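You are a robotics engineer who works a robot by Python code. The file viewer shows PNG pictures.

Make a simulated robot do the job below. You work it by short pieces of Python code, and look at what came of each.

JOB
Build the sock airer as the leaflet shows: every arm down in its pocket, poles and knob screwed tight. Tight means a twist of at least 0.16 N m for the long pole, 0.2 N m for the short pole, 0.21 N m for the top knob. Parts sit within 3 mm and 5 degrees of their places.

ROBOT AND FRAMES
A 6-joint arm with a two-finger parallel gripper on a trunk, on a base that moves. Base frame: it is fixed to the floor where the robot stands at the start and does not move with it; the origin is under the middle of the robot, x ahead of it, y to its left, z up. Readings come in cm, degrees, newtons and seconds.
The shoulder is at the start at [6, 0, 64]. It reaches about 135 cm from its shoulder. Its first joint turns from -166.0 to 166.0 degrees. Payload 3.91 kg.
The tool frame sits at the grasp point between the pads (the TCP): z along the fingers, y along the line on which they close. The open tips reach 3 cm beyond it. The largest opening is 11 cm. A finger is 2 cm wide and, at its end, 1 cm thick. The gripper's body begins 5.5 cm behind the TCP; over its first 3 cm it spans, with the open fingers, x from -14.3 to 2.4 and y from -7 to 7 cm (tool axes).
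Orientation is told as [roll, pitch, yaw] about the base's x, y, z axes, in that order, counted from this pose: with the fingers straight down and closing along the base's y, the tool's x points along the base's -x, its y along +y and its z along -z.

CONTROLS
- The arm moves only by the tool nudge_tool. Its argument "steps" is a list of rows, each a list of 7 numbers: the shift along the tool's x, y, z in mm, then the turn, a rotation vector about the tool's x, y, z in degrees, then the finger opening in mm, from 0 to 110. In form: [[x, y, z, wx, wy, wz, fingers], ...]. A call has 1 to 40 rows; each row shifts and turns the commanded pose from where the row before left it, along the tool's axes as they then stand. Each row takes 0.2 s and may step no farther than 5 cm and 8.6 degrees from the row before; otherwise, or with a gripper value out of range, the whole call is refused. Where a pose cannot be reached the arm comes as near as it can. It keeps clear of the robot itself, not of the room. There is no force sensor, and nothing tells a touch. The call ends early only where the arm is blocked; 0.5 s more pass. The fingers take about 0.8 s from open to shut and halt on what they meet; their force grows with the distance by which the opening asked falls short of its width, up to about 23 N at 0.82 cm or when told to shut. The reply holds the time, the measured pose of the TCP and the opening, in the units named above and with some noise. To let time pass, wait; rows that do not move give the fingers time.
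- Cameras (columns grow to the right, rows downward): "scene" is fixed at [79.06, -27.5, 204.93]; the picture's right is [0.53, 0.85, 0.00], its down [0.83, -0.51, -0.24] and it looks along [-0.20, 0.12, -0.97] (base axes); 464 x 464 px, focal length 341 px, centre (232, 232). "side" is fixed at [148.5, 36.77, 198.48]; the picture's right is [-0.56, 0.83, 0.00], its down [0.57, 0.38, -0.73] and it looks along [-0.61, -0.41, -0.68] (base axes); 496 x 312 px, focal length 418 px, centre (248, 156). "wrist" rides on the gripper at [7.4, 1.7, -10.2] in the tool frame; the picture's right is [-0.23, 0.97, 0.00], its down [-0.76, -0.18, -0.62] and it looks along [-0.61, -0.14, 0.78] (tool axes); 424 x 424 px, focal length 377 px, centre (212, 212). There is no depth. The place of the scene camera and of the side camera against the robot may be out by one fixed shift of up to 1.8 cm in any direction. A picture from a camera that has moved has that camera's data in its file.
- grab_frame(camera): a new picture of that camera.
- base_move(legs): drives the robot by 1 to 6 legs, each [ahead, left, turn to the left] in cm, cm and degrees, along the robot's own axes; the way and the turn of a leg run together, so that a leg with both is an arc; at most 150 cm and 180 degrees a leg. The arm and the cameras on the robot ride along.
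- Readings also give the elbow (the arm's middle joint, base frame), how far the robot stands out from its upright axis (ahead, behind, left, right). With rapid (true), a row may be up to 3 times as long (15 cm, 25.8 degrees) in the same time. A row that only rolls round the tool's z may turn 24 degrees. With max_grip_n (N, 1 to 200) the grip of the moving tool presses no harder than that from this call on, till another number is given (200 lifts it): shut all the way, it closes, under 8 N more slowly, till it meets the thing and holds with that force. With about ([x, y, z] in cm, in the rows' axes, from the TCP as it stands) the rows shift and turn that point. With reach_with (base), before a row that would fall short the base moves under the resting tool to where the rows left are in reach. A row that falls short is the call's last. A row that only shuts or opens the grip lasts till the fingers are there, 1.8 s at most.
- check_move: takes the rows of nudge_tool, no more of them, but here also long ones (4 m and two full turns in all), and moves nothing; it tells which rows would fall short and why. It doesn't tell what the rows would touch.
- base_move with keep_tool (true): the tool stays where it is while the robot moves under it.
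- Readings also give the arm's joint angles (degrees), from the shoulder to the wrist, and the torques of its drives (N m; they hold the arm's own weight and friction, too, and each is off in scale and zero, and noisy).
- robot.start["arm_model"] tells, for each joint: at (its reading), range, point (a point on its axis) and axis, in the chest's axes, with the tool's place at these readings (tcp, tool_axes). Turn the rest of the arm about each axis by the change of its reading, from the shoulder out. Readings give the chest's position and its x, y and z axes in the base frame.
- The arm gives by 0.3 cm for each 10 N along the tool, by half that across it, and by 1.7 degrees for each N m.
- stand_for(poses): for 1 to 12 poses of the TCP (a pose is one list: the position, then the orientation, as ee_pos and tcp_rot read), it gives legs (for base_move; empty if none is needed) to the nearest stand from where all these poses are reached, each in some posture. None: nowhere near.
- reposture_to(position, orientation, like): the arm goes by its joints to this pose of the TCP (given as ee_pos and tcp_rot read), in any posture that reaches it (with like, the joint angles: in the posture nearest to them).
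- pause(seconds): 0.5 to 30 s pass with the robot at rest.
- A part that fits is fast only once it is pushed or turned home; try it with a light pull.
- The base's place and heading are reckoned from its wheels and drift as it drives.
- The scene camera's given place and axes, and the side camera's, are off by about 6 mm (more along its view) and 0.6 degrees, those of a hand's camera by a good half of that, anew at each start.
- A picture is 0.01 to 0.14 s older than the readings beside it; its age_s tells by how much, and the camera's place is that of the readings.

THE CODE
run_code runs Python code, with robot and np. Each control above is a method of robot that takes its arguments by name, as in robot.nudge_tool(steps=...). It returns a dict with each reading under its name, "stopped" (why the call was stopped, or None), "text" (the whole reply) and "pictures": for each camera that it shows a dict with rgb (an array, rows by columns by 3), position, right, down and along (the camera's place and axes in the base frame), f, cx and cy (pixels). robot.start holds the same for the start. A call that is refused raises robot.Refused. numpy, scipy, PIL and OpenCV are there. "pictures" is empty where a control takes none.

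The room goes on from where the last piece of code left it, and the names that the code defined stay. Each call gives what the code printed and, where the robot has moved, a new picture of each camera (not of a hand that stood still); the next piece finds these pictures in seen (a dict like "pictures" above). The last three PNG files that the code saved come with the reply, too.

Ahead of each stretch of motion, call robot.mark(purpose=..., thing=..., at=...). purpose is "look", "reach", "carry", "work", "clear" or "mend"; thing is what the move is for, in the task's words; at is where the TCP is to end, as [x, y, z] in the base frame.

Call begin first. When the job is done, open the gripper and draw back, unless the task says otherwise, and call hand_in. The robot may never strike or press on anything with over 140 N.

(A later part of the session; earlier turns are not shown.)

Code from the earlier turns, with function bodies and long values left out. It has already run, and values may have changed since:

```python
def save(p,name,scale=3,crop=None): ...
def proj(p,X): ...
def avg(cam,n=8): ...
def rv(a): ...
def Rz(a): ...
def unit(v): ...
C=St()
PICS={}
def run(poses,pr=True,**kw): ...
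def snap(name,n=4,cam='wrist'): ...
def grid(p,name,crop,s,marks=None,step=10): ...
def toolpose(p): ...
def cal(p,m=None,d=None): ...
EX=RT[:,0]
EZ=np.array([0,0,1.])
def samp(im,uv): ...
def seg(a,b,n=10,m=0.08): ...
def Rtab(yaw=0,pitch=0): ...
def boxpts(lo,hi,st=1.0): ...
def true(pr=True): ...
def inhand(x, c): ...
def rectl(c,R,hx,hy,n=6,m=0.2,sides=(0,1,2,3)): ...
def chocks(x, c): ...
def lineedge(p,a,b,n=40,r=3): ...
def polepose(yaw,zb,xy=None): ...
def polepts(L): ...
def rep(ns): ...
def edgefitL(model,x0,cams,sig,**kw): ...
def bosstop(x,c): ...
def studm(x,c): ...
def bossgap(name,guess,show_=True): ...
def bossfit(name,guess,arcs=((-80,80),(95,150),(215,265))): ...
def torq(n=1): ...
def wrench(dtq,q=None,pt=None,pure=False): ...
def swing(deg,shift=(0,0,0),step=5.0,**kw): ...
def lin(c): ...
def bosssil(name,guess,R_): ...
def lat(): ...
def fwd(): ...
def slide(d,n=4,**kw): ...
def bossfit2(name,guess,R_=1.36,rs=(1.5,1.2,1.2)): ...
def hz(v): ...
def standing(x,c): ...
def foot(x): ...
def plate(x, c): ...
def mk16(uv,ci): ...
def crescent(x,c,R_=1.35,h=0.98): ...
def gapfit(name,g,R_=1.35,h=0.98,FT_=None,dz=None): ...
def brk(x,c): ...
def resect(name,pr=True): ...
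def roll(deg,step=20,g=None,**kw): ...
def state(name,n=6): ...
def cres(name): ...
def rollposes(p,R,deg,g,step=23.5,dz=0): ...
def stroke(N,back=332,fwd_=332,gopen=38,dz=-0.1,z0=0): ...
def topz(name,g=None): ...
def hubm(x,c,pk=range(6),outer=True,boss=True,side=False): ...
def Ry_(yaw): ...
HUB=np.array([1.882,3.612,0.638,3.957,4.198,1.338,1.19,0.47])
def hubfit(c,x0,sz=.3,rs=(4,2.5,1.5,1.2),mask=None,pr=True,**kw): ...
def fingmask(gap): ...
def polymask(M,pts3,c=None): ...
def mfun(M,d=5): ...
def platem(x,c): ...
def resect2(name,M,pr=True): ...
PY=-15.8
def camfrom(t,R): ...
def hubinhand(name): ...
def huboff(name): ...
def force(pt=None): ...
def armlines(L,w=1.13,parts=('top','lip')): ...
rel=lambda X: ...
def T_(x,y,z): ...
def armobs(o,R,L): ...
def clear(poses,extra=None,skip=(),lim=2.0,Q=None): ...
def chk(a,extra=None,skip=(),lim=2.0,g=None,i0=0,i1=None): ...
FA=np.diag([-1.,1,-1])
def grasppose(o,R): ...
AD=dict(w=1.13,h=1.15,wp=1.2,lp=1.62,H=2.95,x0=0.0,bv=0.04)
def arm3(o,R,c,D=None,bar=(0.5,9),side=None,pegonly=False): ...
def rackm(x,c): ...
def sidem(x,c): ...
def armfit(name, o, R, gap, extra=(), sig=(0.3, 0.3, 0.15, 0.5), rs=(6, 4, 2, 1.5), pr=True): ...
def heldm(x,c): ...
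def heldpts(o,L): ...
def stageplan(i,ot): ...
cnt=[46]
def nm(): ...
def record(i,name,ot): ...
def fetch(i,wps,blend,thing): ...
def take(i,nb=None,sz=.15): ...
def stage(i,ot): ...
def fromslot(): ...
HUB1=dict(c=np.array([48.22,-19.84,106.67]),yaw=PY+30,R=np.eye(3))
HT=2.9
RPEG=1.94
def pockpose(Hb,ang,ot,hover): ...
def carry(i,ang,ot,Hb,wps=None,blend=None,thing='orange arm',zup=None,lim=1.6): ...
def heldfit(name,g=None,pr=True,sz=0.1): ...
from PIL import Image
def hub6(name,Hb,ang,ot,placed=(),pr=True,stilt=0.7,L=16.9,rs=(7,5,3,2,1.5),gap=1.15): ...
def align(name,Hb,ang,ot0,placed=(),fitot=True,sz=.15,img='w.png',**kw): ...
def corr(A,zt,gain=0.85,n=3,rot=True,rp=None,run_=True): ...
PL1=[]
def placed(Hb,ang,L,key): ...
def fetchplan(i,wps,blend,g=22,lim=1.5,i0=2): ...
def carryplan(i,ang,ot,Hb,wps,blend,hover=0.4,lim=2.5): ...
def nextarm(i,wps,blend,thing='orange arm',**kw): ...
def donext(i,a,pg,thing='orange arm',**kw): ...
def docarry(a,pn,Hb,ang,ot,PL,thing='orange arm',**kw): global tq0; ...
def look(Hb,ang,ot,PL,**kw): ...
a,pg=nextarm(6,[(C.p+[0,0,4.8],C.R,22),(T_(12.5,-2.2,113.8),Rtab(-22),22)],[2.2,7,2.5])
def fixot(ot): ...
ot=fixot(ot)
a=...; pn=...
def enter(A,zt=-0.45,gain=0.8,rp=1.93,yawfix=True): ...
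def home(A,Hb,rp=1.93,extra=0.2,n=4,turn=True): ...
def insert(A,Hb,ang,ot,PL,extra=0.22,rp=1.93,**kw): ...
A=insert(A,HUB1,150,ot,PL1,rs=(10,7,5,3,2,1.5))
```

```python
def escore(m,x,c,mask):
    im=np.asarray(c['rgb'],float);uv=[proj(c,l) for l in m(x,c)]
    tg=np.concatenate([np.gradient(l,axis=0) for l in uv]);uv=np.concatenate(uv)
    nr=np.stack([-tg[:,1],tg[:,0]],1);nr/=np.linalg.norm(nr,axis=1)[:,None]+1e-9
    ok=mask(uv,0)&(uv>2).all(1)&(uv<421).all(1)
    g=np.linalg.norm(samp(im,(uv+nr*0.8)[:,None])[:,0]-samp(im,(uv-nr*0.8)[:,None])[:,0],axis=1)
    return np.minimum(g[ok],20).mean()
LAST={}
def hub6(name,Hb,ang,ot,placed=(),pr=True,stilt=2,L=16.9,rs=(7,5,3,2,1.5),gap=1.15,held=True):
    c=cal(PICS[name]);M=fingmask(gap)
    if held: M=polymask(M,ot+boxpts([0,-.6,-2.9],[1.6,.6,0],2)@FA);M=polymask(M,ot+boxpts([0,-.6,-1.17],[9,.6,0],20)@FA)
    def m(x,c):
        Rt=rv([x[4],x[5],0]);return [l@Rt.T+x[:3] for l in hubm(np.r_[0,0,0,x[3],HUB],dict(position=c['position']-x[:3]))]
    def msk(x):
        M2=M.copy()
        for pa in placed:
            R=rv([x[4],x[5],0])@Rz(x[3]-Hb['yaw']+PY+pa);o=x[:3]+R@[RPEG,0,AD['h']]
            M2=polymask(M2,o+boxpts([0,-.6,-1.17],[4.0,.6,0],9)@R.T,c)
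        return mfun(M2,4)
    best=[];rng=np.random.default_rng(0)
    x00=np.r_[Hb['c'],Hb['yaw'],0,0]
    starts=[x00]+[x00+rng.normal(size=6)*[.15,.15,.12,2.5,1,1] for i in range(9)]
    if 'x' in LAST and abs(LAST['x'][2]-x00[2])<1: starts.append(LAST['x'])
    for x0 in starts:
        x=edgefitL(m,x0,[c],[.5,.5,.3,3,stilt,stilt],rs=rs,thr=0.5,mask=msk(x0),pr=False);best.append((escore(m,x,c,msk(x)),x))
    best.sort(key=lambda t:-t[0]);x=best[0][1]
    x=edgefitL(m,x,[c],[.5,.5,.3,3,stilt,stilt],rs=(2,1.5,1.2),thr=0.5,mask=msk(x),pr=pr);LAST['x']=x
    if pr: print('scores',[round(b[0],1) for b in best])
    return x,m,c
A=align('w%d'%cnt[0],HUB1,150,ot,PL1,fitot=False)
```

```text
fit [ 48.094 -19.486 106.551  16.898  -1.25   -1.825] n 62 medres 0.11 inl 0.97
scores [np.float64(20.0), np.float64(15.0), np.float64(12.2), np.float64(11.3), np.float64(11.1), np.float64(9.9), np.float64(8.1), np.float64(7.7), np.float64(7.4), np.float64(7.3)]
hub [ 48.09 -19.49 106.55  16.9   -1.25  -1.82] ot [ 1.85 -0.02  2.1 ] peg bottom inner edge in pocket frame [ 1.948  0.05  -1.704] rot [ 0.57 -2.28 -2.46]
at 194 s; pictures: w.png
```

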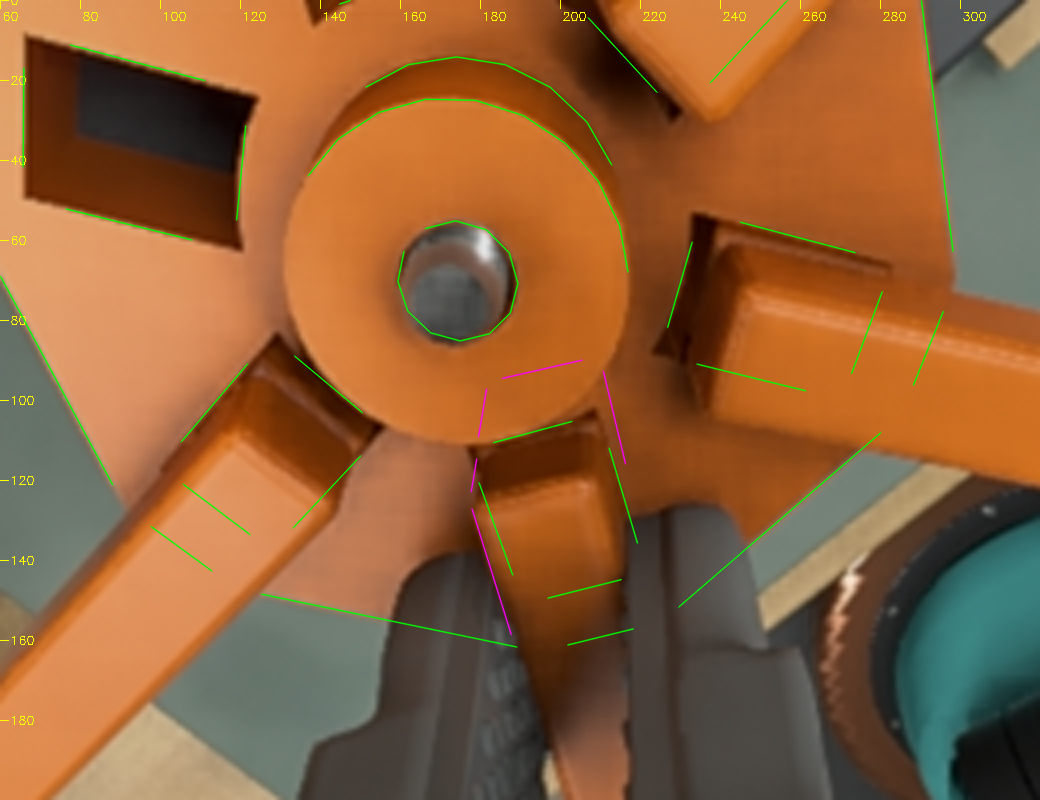

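```python
placed(HUB1,150,16.9,'o150');PL1.append(150)
a,pg=nextarm(11,[(C.p+[0,0,4.8],C.R,22),(T_(12.8,9.5,113.8),Rtab(22),22)],[2.2,7,2.5],lim=3.5)
print([rel(p).tolist() for p,R,g in a])
```

```text
sim 23 ok True min [   9.8  -15.2    0.    84.2   -0.    78.4 -157.8] max [ 23.3   1.8   0.  100.7  -0.   97.8   5.3] end [ 9.8  1.8  0.  99.8 -0.  78.4  5.3] maxstep 9.0
clear {('fing', 'pole'): (2.94, 2), ('fing', 'o90'): (3.24, 4), ('fing', 'o-150'): (3.47, 0), ('fing', 'o150'): (3.27, 2), ('body', 'leaf'): (2.38, 17), ('fing', 'a11'): (0.96, 20), ('fing', 'rail'): (1.95, 20)}
[[-3.29, 2.02, 110.77], [-3.22, 2.05, 113.27], [-2.48, 2.39, 114.16], [-1.45, 2.87, 114.13], [-0.42, 3.35, 114.11], [0.62, 3.83, 114.08], [1.65, 4.31, 114.06], [2.68, 4.79, 114.04], [3.71, 5.27, 114.01], [4.75, 5.75, 113.99], [5.78, 6.23, 113.96], [6.81, 6.71, 113.94], [7.84, 7.19, 113.92], [8.88, 7.68, 113.89], [9.91, 8.16, 113.87], [10.94, 8.64, 113.84], [11.94, 9.19, 113.44], [12.79, 10.0, 111.68], [13.51, 11.09, 108.5], [14.11, 12.39, 104.22], [14.64, 13.55, 100.24], [14.76, 13.81, 97.5], [14.76, 13.81, 96.1]]
at 194 s; pictures: none, as the robot has not moved
```

```python
ot=donext(11,a,pg);ot=fixot(ot);print(ot)
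a,pn=carryplan(11,30,ot,HUB1,lambda pn,Rn:[(C.p+[0,0,5]+EX*0.4,C.R,0),(T_(11.5,9.5,114.2),Rtab(14),0),(pn+[0,0,2.3],Rn,0)],[2.5,7,2],lim=3.5)
print(len(a),[rel(p).tolist() for p,R,g in a])
```

```text
t 194.9 stop None pos [45.49, -16.92, 109.76] err [-0.07  0.11  0.39] [0.07 0.21 0.05] gap 2.2 q [23.3, -15.6, 0.0, 102.0, 0.0, 93.7, -157.7] tq [0.48, -10.33, -1.28, -19.0, -0.04, 0.32, -0.05]
t 200.0 stop None pos [66.1, -10.29, 96.56] err [0.04 0.05 0.46] [0.12 0.07 0.2 ] gap 2.2 q [9.7, 1.4, 0.0, 99.6, 0.0, 79.0, 5.1] tq [0.71, -28.17, -1.47, -19.34, 0.14, -0.1, 0.07]
fit [ 0.368  0.24  -0.372 -0.072] n 32 medres 0.09 inl 0.97
in tool [1.88 0.22 4.49]
t 201.5 stop None pos [66.01, -10.04, 93.96] err [-0.06  0.13  0.35] [0.15 0.17 0.3 ] gap 1.13 q [9.5, 1.7, 0.0, 102.0, 0.0, 76.4, 5.3] tq [-0.06, -28.34, -1.17, -18.73, -0.04, -0.1, 0.06]
fit [ 1.727 -0.05   1.989  0.    -0.   ] n 31 medres 0.28 inl 0.71
[ 1.68665597 -0.025       2.1       ]
sim 11 ok True min [  9.7  -8.9   0.   86.3  -0.   77.  -36.7] max [ 22.5   2.    0.  100.9  -0.   97.2   5.4] end [ 22.5  -8.9   0.   93.9  -0.   94.9 -36.7] maxstep 8.3
clear {('fing', 'rail'): (3.01, 0), ('held', 'table'): (3.13, 0), ('held', 'rail'): (1.19, 0), ('body', 'leaf'): (2.34, 2), ('held', 'pole'): (1.63, 8), ('held', 'hub1'): (0.37, 9), ('held', 'o90'): (0.91, 9), ('fing', 'pole'): (2.34, 9), ('fing', 'o90'): (1.53, 9), ('held', 'o-90'): (2.75, 9), ('held', 'o150'): (2.75, 9), ('fing', 'hub1'): (2.37, 9), ('fing', 'o-90'): (3.36, 9), ('fing', 'o150'): (3.35, 9)}
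11 [[14.82, 13.98, 94.79], [14.98, 13.95, 97.16], [14.66, 13.41, 100.59], [13.75, 12.28, 104.54], [12.83, 11.14, 108.48], [11.59, 9.75, 111.85], [9.54, 7.72, 113.78], [6.71, 5.07, 114.3], [4.09, 2.65, 114.35], [3.16, 1.79, 113.26], [3.16, 1.79, 112.07]]
at 202 s; pictures: scene, wrist, side, w.png
```

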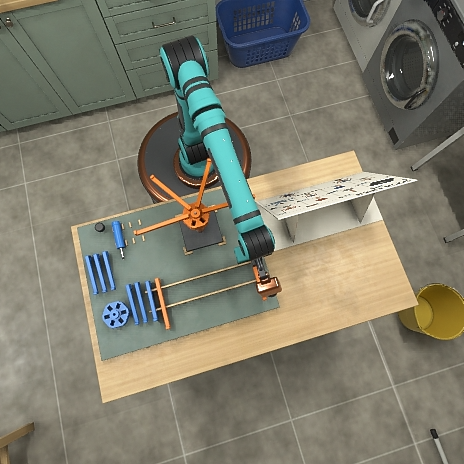

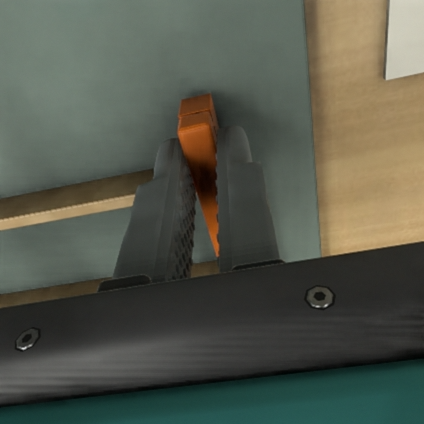

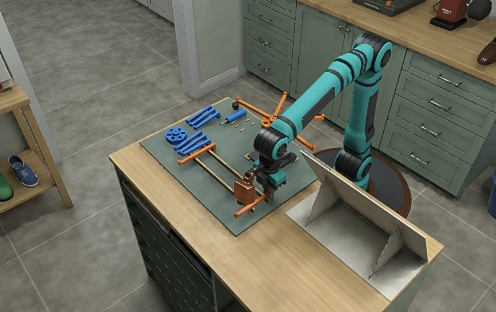

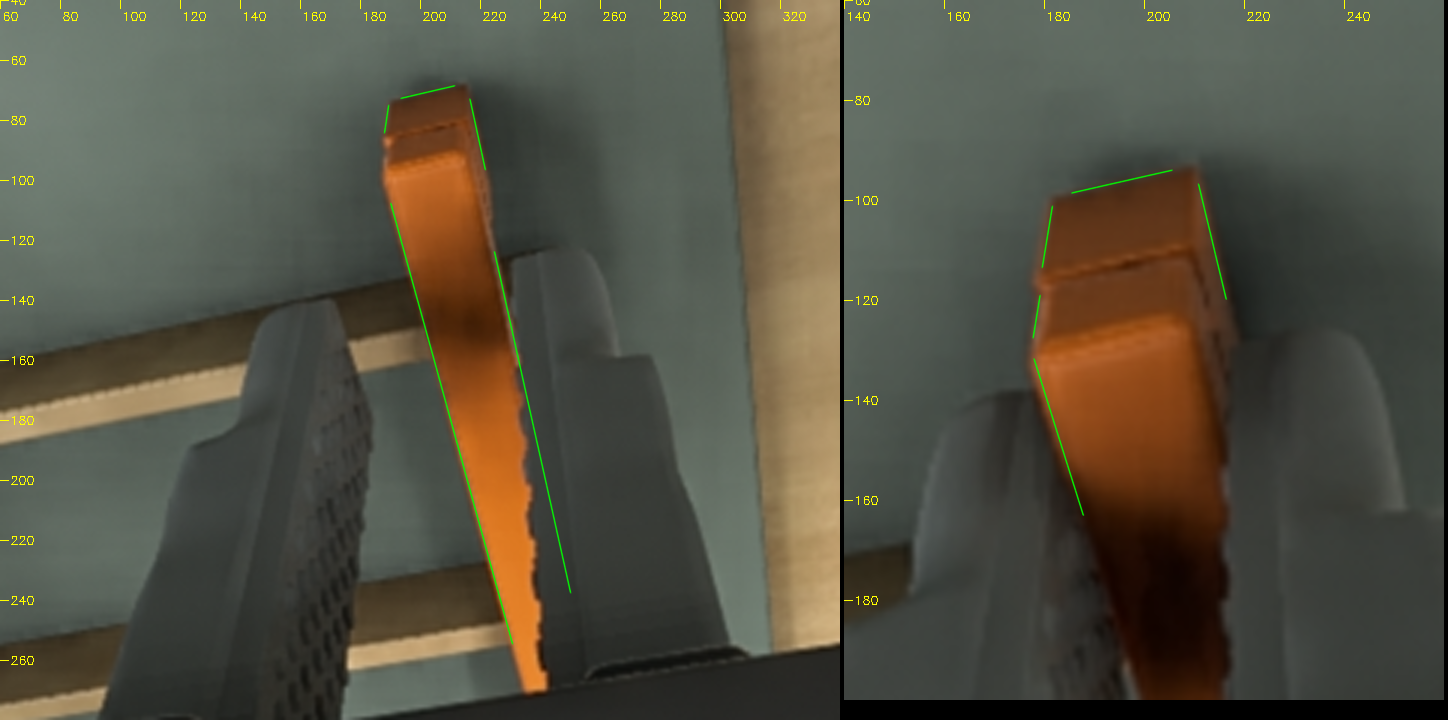

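```python
ks=[k for k in PICS if k[0]=='w' and k[1:].isdigit() and int(k[1:])>=60 and PICS[k]['cmd'][0][2]<94.5]
for k in ks:
    x,_,_=heldfit(k,[1.85,0,2.0],sz=1.0,pr=False);print(k,PICS[k]['cmd'][0].round(2),PICS[k]['r']['ee_pos'],toolpose(PICS[k])[0].round(2),x.round(2))
```

```text
w60 [ 59.38 -35.2   93.94] [59.45, -35.05, 94.41] [ 59.42 -35.05  94.29] [ 1.9  -0.07  2.33  0.   -0.  ]
w66 [ 64.46 -16.42  94.14] [64.39, -16.34, 94.36] [ 64.46 -16.44  94.35] [ 1.85 -0.04  2.22  0.   -0.  ]
w71 [ 60.13 -31.85  94.14] [60.23, -31.87, 94.37] [ 60.18 -31.84  94.31] [ 1.88 -0.02  2.16  0.    0.  ]
w76 [ 61.92 -25.81  93.88] [61.84, -25.76, 94.48] [ 61.8  -25.68  94.38] [ 1.84 -0.02  2.12  0.   -0.  ]
w81 [ 66.07 -10.17  93.61] [66.01, -10.04, 93.96] [ 65.99 -10.12  93.96] [ 1.85 -0.01  1.67  0.    0.  ]
at 202 s; pictures: none, as the robot has not moved
```

```python
ot=np.array([1.825,-0.015,1.75])
a,pn=carryplan(11,30,ot,HUB1,lambda pn,Rn:[(C.p+[0,0,5]+EX*0.4,C.R,0),(T_(11.5,9.5,114.0),Rtab(14),0),(pn+[0,0,2.3],Rn,0)],[2.5,7,2],lim=1.5,hover=0.5)
A=docarry(a,pn,HUB1,30,ot,PL1)
```

```text
sim 11 ok True min [  9.7  -8.8   0.   86.5  -0.   77.  -36.6] max [ 22.4   2.    0.  100.9  -0.   97.    5.4] end [ 22.4  -8.8   0.   94.1  -0.   94.6 -36.6] maxstep 8.399999999999999
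clear {('held', 'o90'): (0.92, 9), ('fing', 'o90'): (1.42, 9), ('held', 'hub1'): (0.47, 9)}
t 204.3 stop None pos [51.66, -18.78, 112.0] err [-0.21  0.12  0.18] [0.1  0.02 0.  ] gap 1.13 q [22.5, -9.2, 0.0, 94.0, 0.1, 95.1, -36.7] tq [0.46, -15.73, -1.29, -18.49, 0.14, -0.12, 0.09]
true [ 51.69 -18.84 112.06] true-cmd [-0.18  0.07  0.24] [ 0.11  0.05 -0.03]
fit [ 48.319 -19.676 106.594  17.081  -1.156  -2.702] n 64 medres 0.08 inl 0.98
scores [np.float64(19.5), np.float64(19.5), np.float64(19.5), np.float64(19.5), np.float64(19.5), np.float64(19.5), np.float64(19.5), np.float64(19.5), np.float64(19.5), np.float64(19.5), np.float64(6.7)]
hub [ 48.32 -19.68 106.59  17.08  -1.16  -2.7 ] ot [ 1.82 -0.02  1.75] peg bottom inner edge in pocket frame [ 1.671 -0.125  0.751] rot [ 1.96  2.31 -2.91]
at 204 s; pictures: scene, wrist, side, w.png
```

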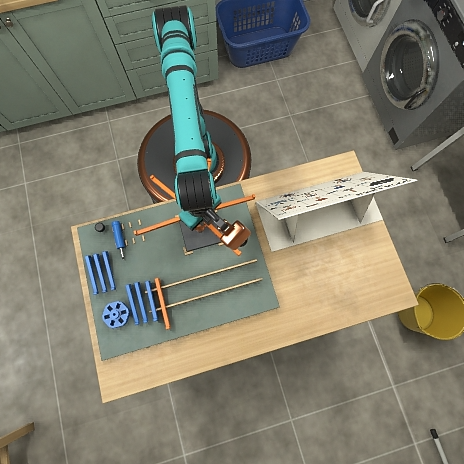

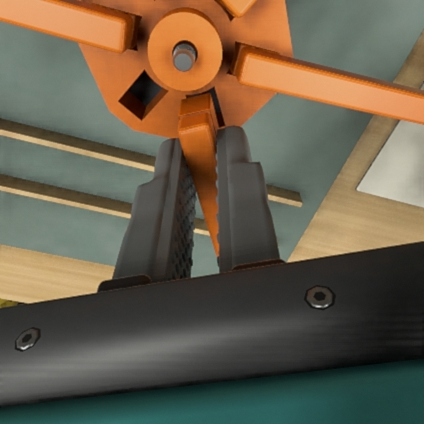

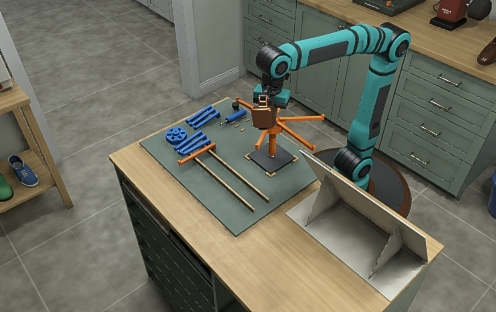

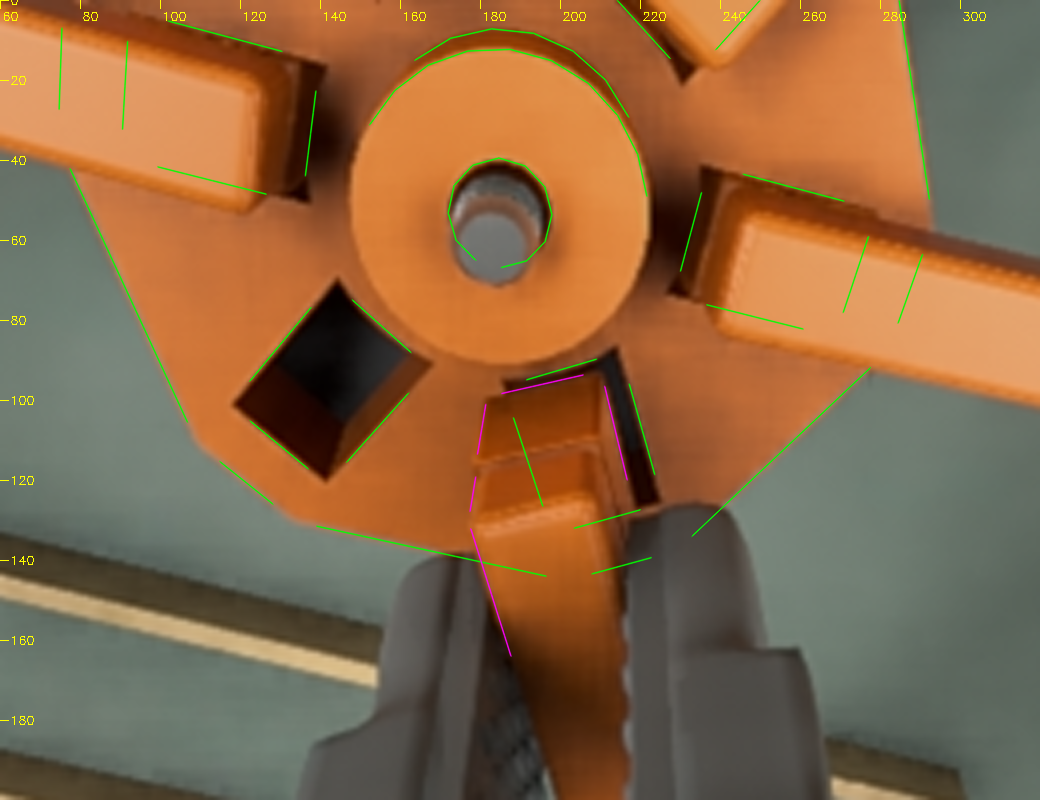

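```python
def home(A,Hb,rp=1.93,extra=0.2,n=4,slack=0.06,level=1.0):
    c=A['c'];x=A['x'];pl=A['ot']+[-0.8,0,HT];Pm=c['t']+c['R']@pl
    nz=rv([x[4],x[5],0])@EZ;cen=x[:3]-level*nz*[2.2,2.2,0]   # hub top centre once level
    dy=Hb['yaw']-x[3];e=Rz(dy)@unit(A['Rp'][:,0]*[1,1,0]);t=np.cross(EZ,e)
    tgt=cen+e*(rp+0.8)+t*(np.sign(dy)*slack if abs(dy)>1 else 0)
    d=(tgt-Pm)*0.85;d[2]=(x[2]-(HT-AD['h'])-extra)-Pm[2]
    w=dy-A['er'][2];w=w if abs(w)>1 else 0
    print('home d',d.round(2),'turn',round(w,1));P=C.p+C.R@pl
    return run([(P+d*f-Rz(w*f)@C.R@pl,Rz(w*f)@C.R,C.g) for f in np.arange(1,n+1)/n])
def insert(A,Hb,ang,ot,PL,extra=0.22,rp=1.93,yawfix=False,level=1.0,**kw):
    enter(A,rp=rp,yawfix=yawfix);A=look(Hb,ang,ot,PL,**kw);F=force()
    if F[2]>4 or A['loc'][2]>-0.22: print('NOT IN');return A
    home(A,Hb,rp,extra,level=level);return look(Hb,ang,ot,PL,**kw)
A=insert(A,HUB1,30,ot,PL1,extra=0.15)
```

```text
enter d [0.19 0.18 0.  ] w 0 z0 0.71
t 205.6 stop None pos [51.94, -18.58, 110.99] err [-0.11  0.15  0.33] [0.1  0.02 0.  ] gap 1.13 q [22.2, -9.2, 0.0, 95.3, 0.1, 93.9, -36.4] tq [-0.23, -16.83, -0.29, -18.91, 0.08, -0.09, 0.09]
F [ 0.27  0.02 -1.09]
fit [ 48.316 -19.734 106.568  16.592  -0.679  -2.535] n 61 medres 0.1 inl 0.93
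scores [np.float64(19.4), np.float64(19.4), np.float64(19.4), np.float64(19.4), np.float64(19.4), np.float64(19.4), np.float64(19.4), np.float64(19.4), np.float64(19.4), np.float64(19.4), np.float64(12.5)]
hub [ 48.32 -19.73 106.57  16.59  -0.68  -2.54] ot [ 1.82 -0.02  1.75] peg bottom inner edge in pocket frame [ 1.916  0.055 -0.369] rot [ 1.48  2.3  -2.51]
home d [ 0.13 -0.17 -1.58] turn 0
t 206.6 stop None pos [52.2, -18.73, 109.7] err [0.02 0.17 0.63] [0. 0. 0.] gap 1.13 q [22.1, -9.2, 0.0, 96.5, 0.0, 92.6, -36.4] tq [0.21, -12.18, -1.11, -12.49, 0.15, 0.22, 0.16]
F [ 1.29 -0.53 10.01]
fit [ 48.44  -19.665 106.65   14.797  -0.075  -0.056] n 62 medres 0.07 inl 0.97
scores [np.float64(20.0), np.float64(20.0), np.float64(20.0), np.float64(20.0), np.float64(20.0), np.float64(20.0), np.float64(20.0), np.float64(20.0), np.float64(20.0), np.float64(11.2), np.float64(5.9)]
hub [ 48.44 -19.67 106.65  14.8   -0.07  -0.06] ot [ 1.82 -0.02  1.75] peg bottom inner edge in pocket frame [ 1.983  0.002 -1.446] rot [ 0.15  0.07 -0.67]
at 207 s; pictures: scene, wrist, side, w.png
```

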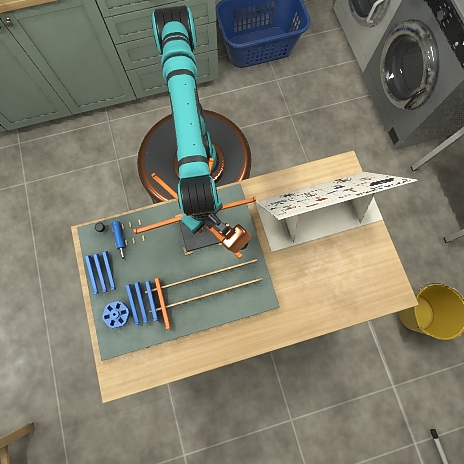

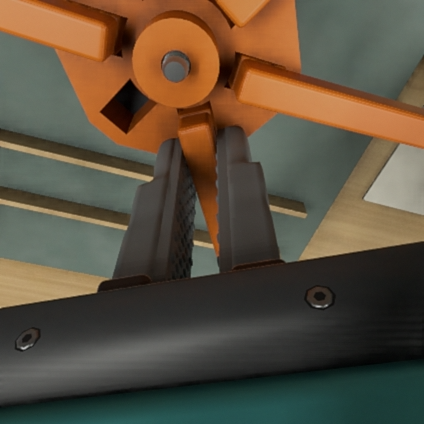

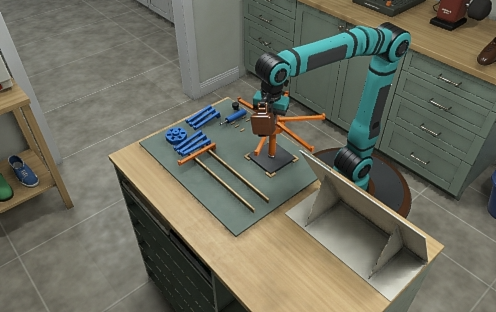

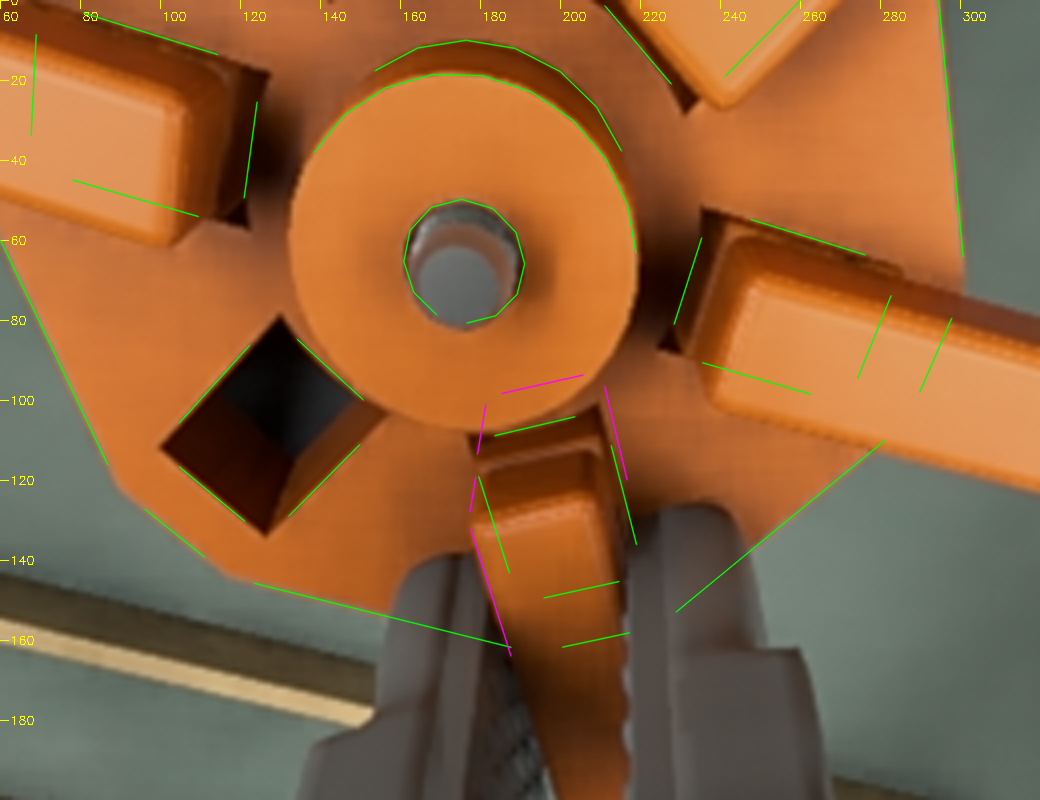

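```python
kb='w%d'%cnt[0]
robot.mark(purpose='clear',thing='orange arm',at=(C.p+[0,0,0.3]).round(1).tolist())
run([(C.p+[0,0,0.2],C.R,0),(C.p+[0,0,0.2],C.R,22)]);k=nm();snap(k,8);true();print(force())
x,m,c=hub6(k,HUB1,30,ot,PL1,gap=2.2)
def seated(x,ang,Hb,L=6,dz=0,rp=1.94,pitch=0):
    R=rv([x[4],x[5],0])@Rz(x[3]-Hb['yaw']+PY+ang);o=x[:3]+R@[rp,0,AD['h']+dz];R=R@rv([0,pitch,0]);w=0.57
    return [o+np.array(l)@R.T for l in ([[L,-w,0],[0,-w,0],[0,w,0],[L,w,0]],[[0,-w,0],[0,-w,-1.17],[0,w,-1.17],[0,w,0]])]
grid(c,'w.png',(60,0,320,280),4,[proj(c,l) for l in m(x,c)]+[(proj(c,l),(0,255,255)) for an in PL1+[30] for l in seated(x,an,HUB1,9)],20);
```

```text
t 207.2 stop None pos [52.23, -18.75, 109.75] err [0.05 0.15 0.48] [ 0.02  0.32 -0.1 ] gap 2.26 q [22.1, -9.0, 0.0, 96.4, -0.1, 92.7, -36.3] tq [1.13, -16.07, -1.13, -16.79, -0.06, -0.08, 0.07]
true [ 52.21 -18.96 109.73] true-cmd [ 0.03 -0.06  0.46] [-0.04  0.36 -0.13]
[0.71 0.67 2.27]
fit [ 48.371 -19.836 106.675  13.932  -0.547   2.374] n 62 medres 0.1 inl 0.95
scores [np.float64(20.0), np.float64(20.0), np.float64(20.0), np.float64(20.0), np.float64(20.0), np.float64(20.0), np.float64(19.9), np.float64(19.9), np.float64(19.9), np.float64(19.9), np.float64(6.4)]
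at 207 s; pictures: scene, wrist, side, w.png
```

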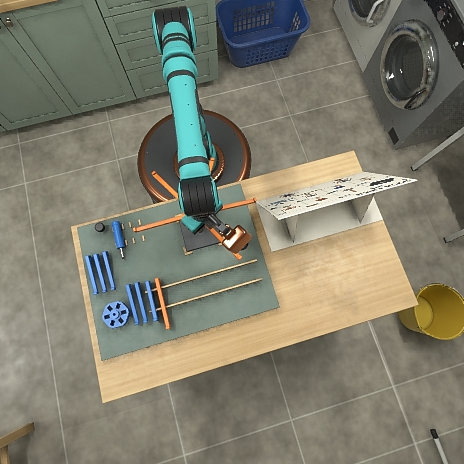

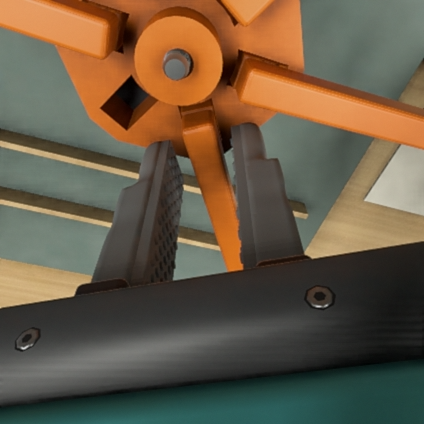

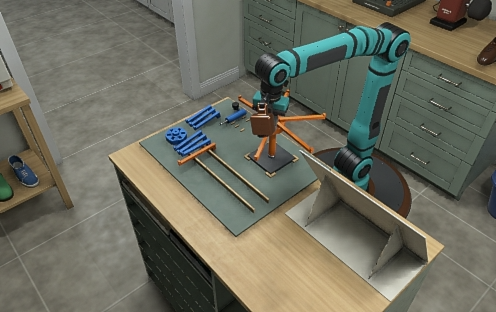

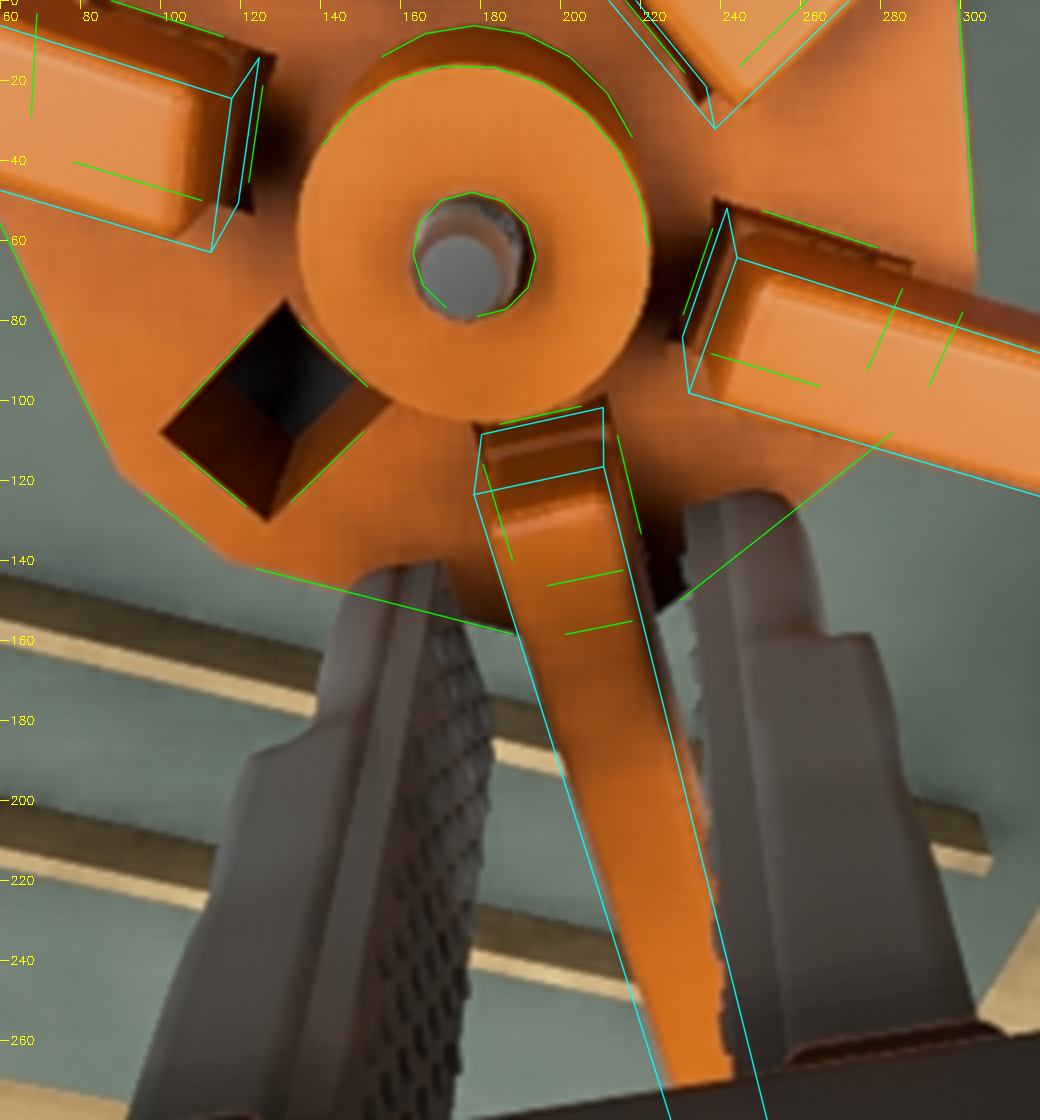

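```python
print(k,[(kk,rel(PICS[kk]['cmd'][0]).tolist()) for kk in PICS if kk[0]=='w' and kk[1:].isdigit() and int(kk[1:])>=67 and PICS[kk]['cmd'][0][2]>105])
HF={}
for kk,an,pl,g_ in [('w72',-150,[-90,90],1.15),('w74',-150,[-90,90],1.15),('w77',150,[-90,90,-150],1.15),('w79',150,[-90,90,-150],1.15),('w82',30,PL1,1.15),('w84',30,PL1,1.15),(k,30,PL1,2.25)]:
    x_,m_,c_=hub6(kk,HUB1,an,ot,pl,gap=g_,pr=False);HF[kk]=(x_,c_,an,pl,g_);print(kk,x_.round(2))
def armin(x,Hb,ang,y):
    R=rv([x[4],x[5],0])@Rz(x[3]-Hb['yaw']+PY+ang);return x[:3]+R@[1.94+y[0],y[1],AD['h']+y[2]],R@Rz(y[4])@rv([0,y[3],0])
def baredges(o,R,c,s0=2.8,s1=15.5,n=20):
    cy=((c['position']-o)@R)[1];sg=1 if cy>0 else -1;w,h,bv=1.18,1.17,0.04
    Ls=[seg([s0,-sg*(w/2-bv*.5),-bv],[s1,-sg*(w/2-bv*.5),-bv],n,0)]
    Ls.append(seg([s0,sg*(w/2-bv*.5),-h+bv],[s1,sg*(w/2-bv*.5),-h+bv],n,0) if abs(cy)>0.6 else seg([s0,sg*(w/2-bv*.5),-bv],[s1,sg*(w/2-bv*.5),-bv],n,0))
    return [o+l@R.T for l in Ls]
def seatfit(ang,ks,Hb=HUB1,y0=(0.1,0,0,3,0),s1=15.5,HFd=None):
    HFd=HFd or HF;cams=[];Ms=[]
    for kk in ks:
        c=dict(HFd[kk][1]);c['hx']=HFd[kk][0];cams.append(c);Ms.append(mfun(fingmask(HFd[kk][4]),4))
    m=lambda y,c:baredges(*armin(c['hx'],Hb,ang,y),c,s1=s1)
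    y=edgefitL(m,y0,cams,[.01,.05,.5,4,3],rs=(12,8,5,3,2,1.5),thr=0.5,mask=lambda uv,ci:Ms[ci](uv,ci)&(uv>3).all(1)&(uv<420).all(1))
    return y,m,cams
ims=[]
for an,ks in [(-90,['w72','w74','w82','w84']),(90,['w72','w74','w77','w79','w82','w84']),(-150,['w77','w79']),(30,[k])]:
    y,m_,cams=seatfit(an,ks);print(an,'dr dy dz pitch yaw',y.round(2));ims.append(grid(cams[-1],None,(0,0,424,300),2,[proj(cams[-1],l) for l in m_(y,cams[-1])],0))
Image.fromarray(np.vstack([np.hstack(ims[:2]),np.hstack(ims[2:])])).save('w.png')
```

```text
w85 [('w67', [0.02, 3.85, 112.03]), ('w68', [0.1, 3.88, 111.15]), ('w69', [0.1, 4.05, 109.55]), ('w72', [-3.32, -1.93, 112.05]), ('w73', [-3.28, -1.93, 110.77]), ('w74', [-3.3, -1.95, 109.51]), ('w77', [-3.26, 1.9, 112.07]), ('w78', [-3.36, 1.81, 110.78]), ('w79', [-3.29, 2.02, 109.37]), ('w82', [3.29, 1.85, 111.82]), ('w83', [3.42, 2.07, 110.66]), ('w84', [3.59, 1.93, 109.07]), ('w85', [3.59, 1.93, 109.27])]
w72 [ 48.15 -19.77 106.43  14.36   0.01   0.04]
w74 [ 48.08 -19.8  106.47  15.68   0.16   0.01]
w77 [ 48.12 -19.69 106.65  17.94   0.7   -2.39]
w79 [ 48.09 -19.49 106.55  16.9   -1.25  -1.82]
w82 [ 48.32 -19.68 106.59  17.08  -1.16  -2.7 ]
w84 [ 48.44 -19.67 106.65  14.8   -0.07  -0.06]
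w85 [ 48.37 -19.84 106.67  13.93  -0.55   2.37]
fit [ 0.1   -0.026  0.159  5.405 -0.184] n 38 medres 0.14 inl 0.97
-90 dr dy dz pitch yaw [ 0.1  -0.03  0.16  5.41 -0.18]
fit [ 0.1   -0.012  0.054  4.609  0.012] n 91 medres 0.22 inl 0.97
90 dr dy dz pitch yaw [ 0.1  -0.01  0.05  4.61  0.01]
fit [ 0.1   -0.019  0.135  5.414 -0.165] n 33 medres 0.14 inl 0.88
-150 dr dy dz pitch yaw [ 0.1  -0.02  0.13  5.41 -0.16]
fit [ 0.1   -0.007  0.169  3.246  0.665] n 8 medres 0.08 inl 1.0
30 dr dy dz pitch yaw [ 0.1  -0.01  0.17  3.25  0.67]
at 207 s; pictures: w.png
```

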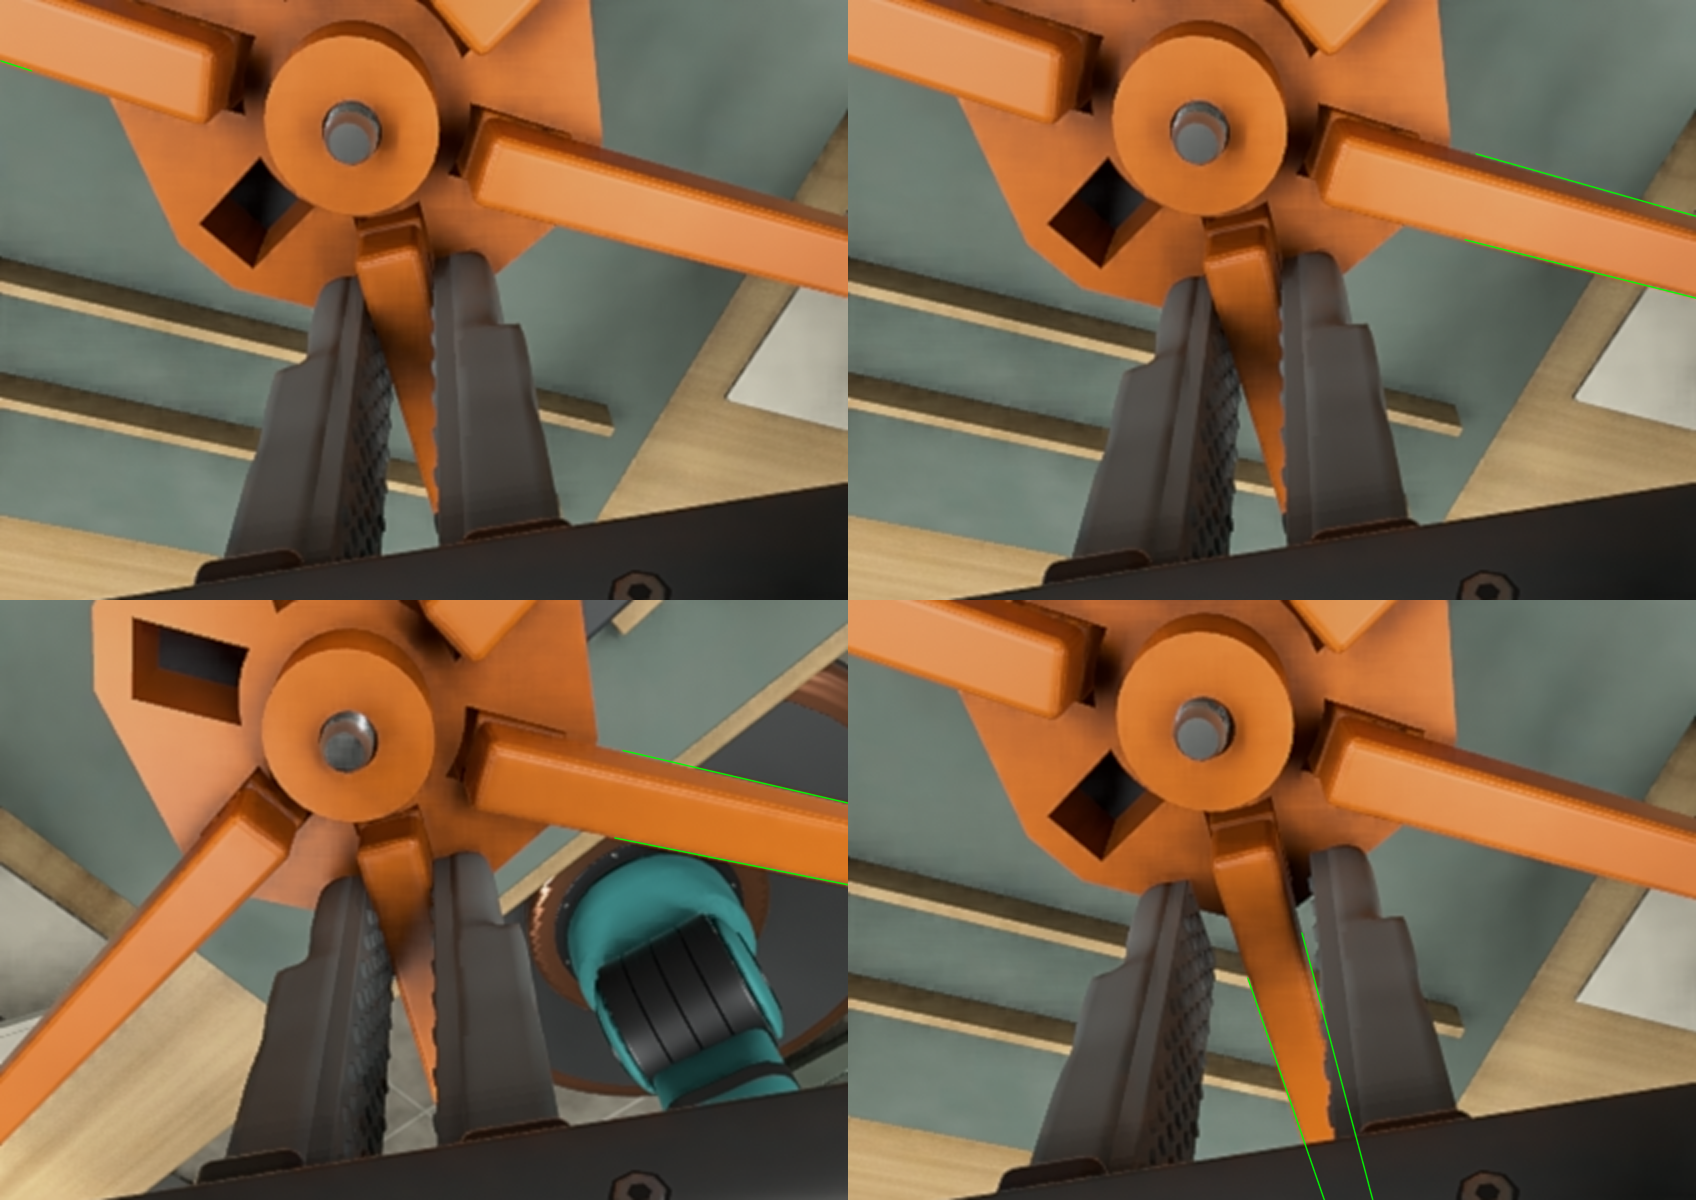

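```python
e=Rz(PY+30)@np.array([1.,0,0]);p0=C.p.copy();p1=p0-e*1.0;p1[2]=111.45
robot.mark(purpose='work',thing='orange arm',at=(p1-[0,0,1.0]).round(1).tolist())
run([(p0+[0,0,1.3],C.R,22),(p1,C.R,16),(p1,C.R,4)],pr=False);tq0=np.array(C.r['joint torques']);true()
run([(p1-[0,0,0.55],C.R,4),(p1-[0,0,1.1],C.R,4)]);k=nm();snap(k,8);true();print(force())
x,m,c=hub6(k,HUB1,30,ot,PL1+[30],gap=0.45,held=False);print('hub top in tool',(c['R'].T@(x[:3]+rv([x[4],x[5],0])@e*2.8-c['t'])).round(2))
grid(c,'w.png',(60,0,320,280),4,[proj(c,l) for l in m(x,c)]+[(proj(c,l),(0,255,255)) for an in PL1+[30] for l in seated(x,an,HUB1,9)],20);
```

```text
true [ 51.32 -19.06 111.86] true-cmd [0.11 0.09 0.41] [-0.04 -0.1   0.01]
t 209.1 stop None pos [51.09, -19.06, 110.89] err [-0.12  0.08  0.54] [-0.1  -0.02 -0.1 ] gap 0.46 q [22.8, -9.8, 0.0, 95.8, -0.1, 93.7, -37.0] tq [-0.34, -13.0, -0.69, -15.98, 0.38, -0.35, 0.01]
true [ 51.26 -19.03 110.93] true-cmd [0.05 0.11 0.58] [-0.14  0.   -0.05]
[-1.78 -0.37  6.32]
fit [ 48.438 -19.61  106.638  14.229  -0.943   1.603] n 63 medres 0.09 inl 0.97
scores [np.float64(19.8), np.float64(19.8), np.float64(19.8), np.float64(19.8), np.float64(19.8), np.float64(19.8), np.float64(19.8), np.float64(19.8), np.float64(19.8), np.float64(11.1), np.float64(5.9)]
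hub top in tool [0.07 0.14 4.38]
at 209 s; pictures: scene, wrist, side, w.png
```

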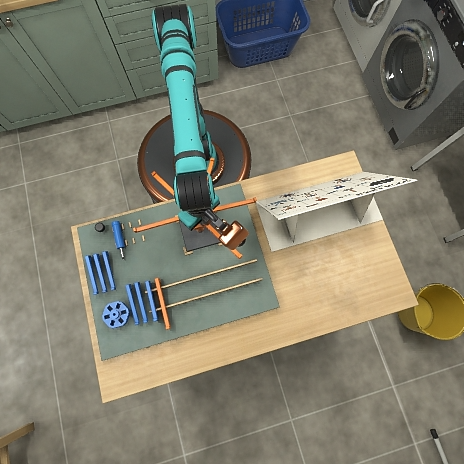

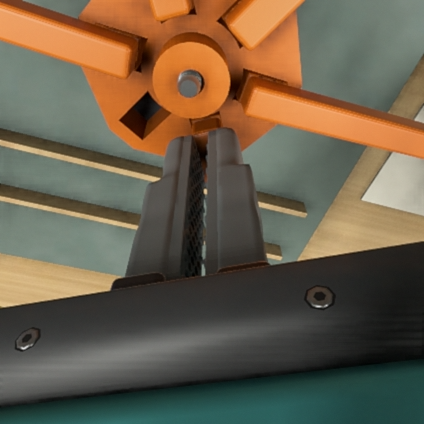

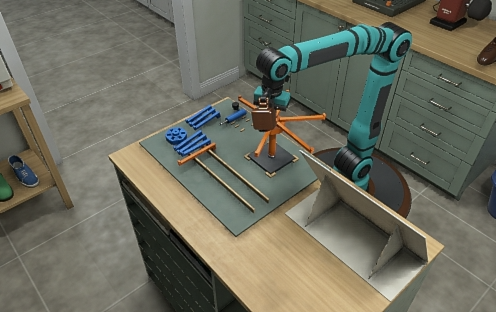

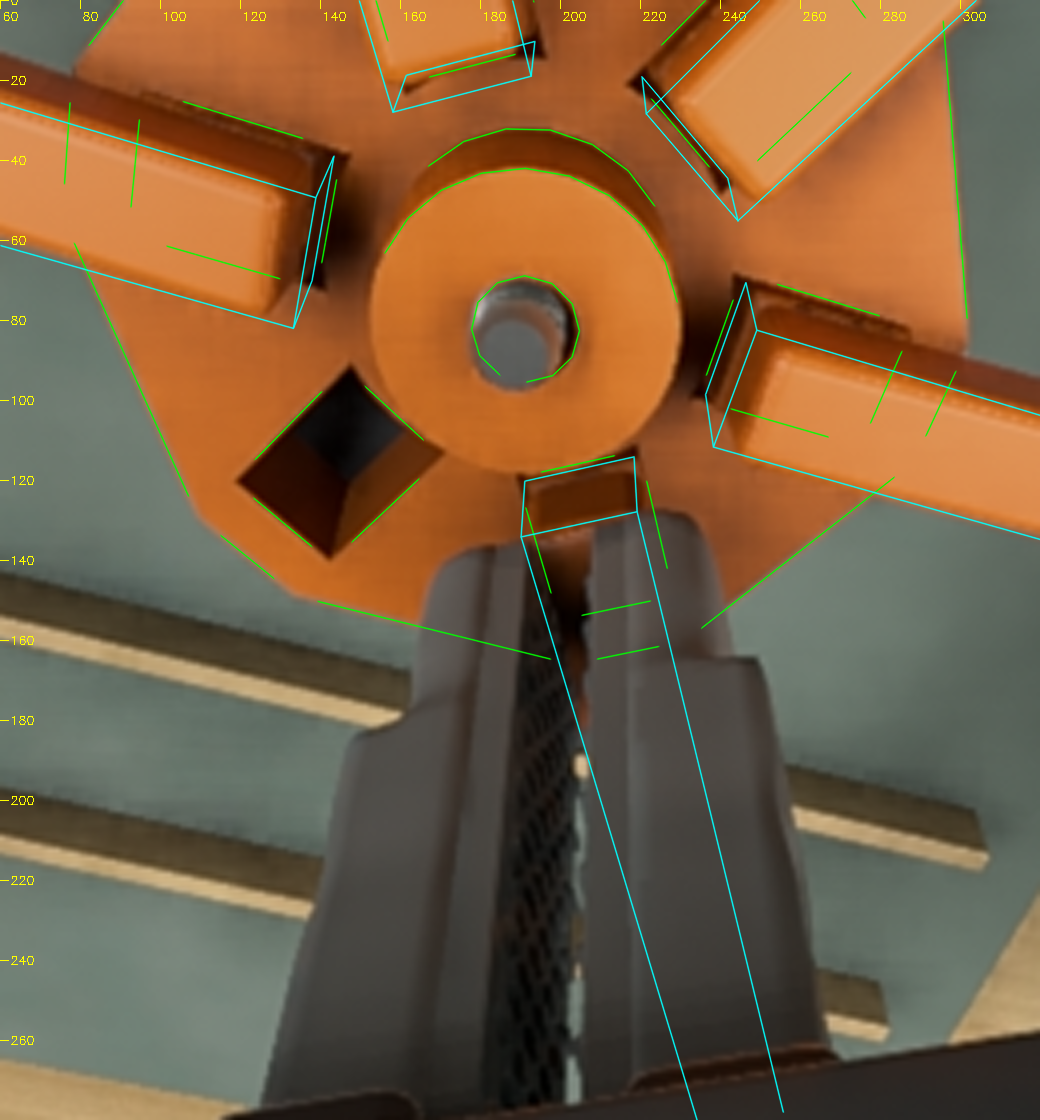

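```python
slide([0,0,-0.45],1);robot.pause(seconds=0.5);k1=nm();snap(k1,6);true();print(force(),C.r['joint torques'])
x,m,c=hub6(k1,HUB1,30,ot,PL1+[30],gap=0.45,held=False);print('hub top in tool',(c['R'].T@(x[:3]+rv([x[4],x[5],0])@e*2.8-c['t'])).round(2))
robot.mark(purpose='clear',thing='orange arm',at=(C.p+[0,0,3]).round(1).tolist())
run([(C.p+[0,0,1.3],C.R,4),(C.p+[0,0,2.6]+e*0.3,C.R,22)]);k=nm();snap(k,8);true()
x,m,c=hub6(k,HUB1,30,ot,PL1+[30],gap=2.25,held=False);HF[k]=(x,c,30,PL1,2.25)
for an in (30,90,-90): y,m_,cams=seatfit(an,[k]);print(an,y.round(2))
grid(c,'w.png',(60,0,320,280),4,[proj(c,l) for l in m(x,c)]+[(proj(c,l),(0,255,255)) for an in PL1+[30] for l in seated(x,an,HUB1,9)],20)
d=avg('side',8);save(d,'d.png',8,(225,85,340,170))
```

```text
t 209.5 stop None pos [51.1, -19.05, 110.86] err [-0.11  0.09  0.96] [-0.1  -0.02 -0.1 ] gap 0.46 q [22.8, -9.7, 0.0, 95.8, -0.1, 93.7, -37.0] tq [-1.4, -7.51, -1.28, -10.77, 0.61, -0.69, 0.08]
true [ 51.22 -19.09 110.71] true-cmd [0.01 0.05 0.81] [-0.17  0.28 -0.05]
[-3.49 -0.68 16.3 ] [-1.4, -7.51, -1.28, -10.77, 0.61, -0.69, 0.08]
fit [ 48.411 -19.671 106.475  14.374  -0.924   2.181] n 63 medres 0.07 inl 0.98
scores [np.float64(19.9), np.float64(19.9), np.float64(19.9), np.float64(19.9), np.float64(19.9), np.float64(19.9), np.float64(19.9), np.float64(19.9), np.float64(19.9), np.float64(19.9), np.float64(8.9)]
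hub top in tool [0.04 0.13 4.35]
t 211.0 stop None pos [51.41, -18.92, 112.82] err [-0.09  0.15  0.32] [0.19 0.05 0.2 ] gap 2.16 q [22.8, -9.2, 0.0, 93.3, 0.3, 95.9, -37.1] tq [0.79, -16.23, -1.25, -18.73, 0.18, -0.08, 0.12]
true [ 51.38 -19.14 112.7 ] true-cmd [-0.12 -0.07  0.2 ] [ 0.21  0.04 -0.03]
fit [ 48.274 -19.846 106.516  14.897  -0.179  -0.247] n 63 medres 0.1 inl 0.98
scores [np.float64(19.5), np.float64(19.5), np.float64(19.5), np.float64(19.5), np.float64(19.5), np.float64(19.5), np.float64(19.5), np.float64(19.5), np.float64(19.5), np.float64(19.5), np.float64(19.5)]
fit [ 0.1   -0.001  0.012  3.041  0.141] n 9 medres 0.06 inl 0.89
30 [ 0.1  -0.    0.01  3.04  0.14]
fit [ 0.1   -1.135 -3.22   8.801 -1.486] n 30 medres 0.19 inl 0.93
90 [ 0.1  -1.14 -3.22  8.8  -1.49]
fit [ 0.1    0.001  0.034  3.37  -0.661] n 4 medres 0.01 inl 1.0
-90 [ 0.1   0.    0.03  3.37 -0.66]
at 211 s; pictures: scene, wrist, side, w.png, d.png
```

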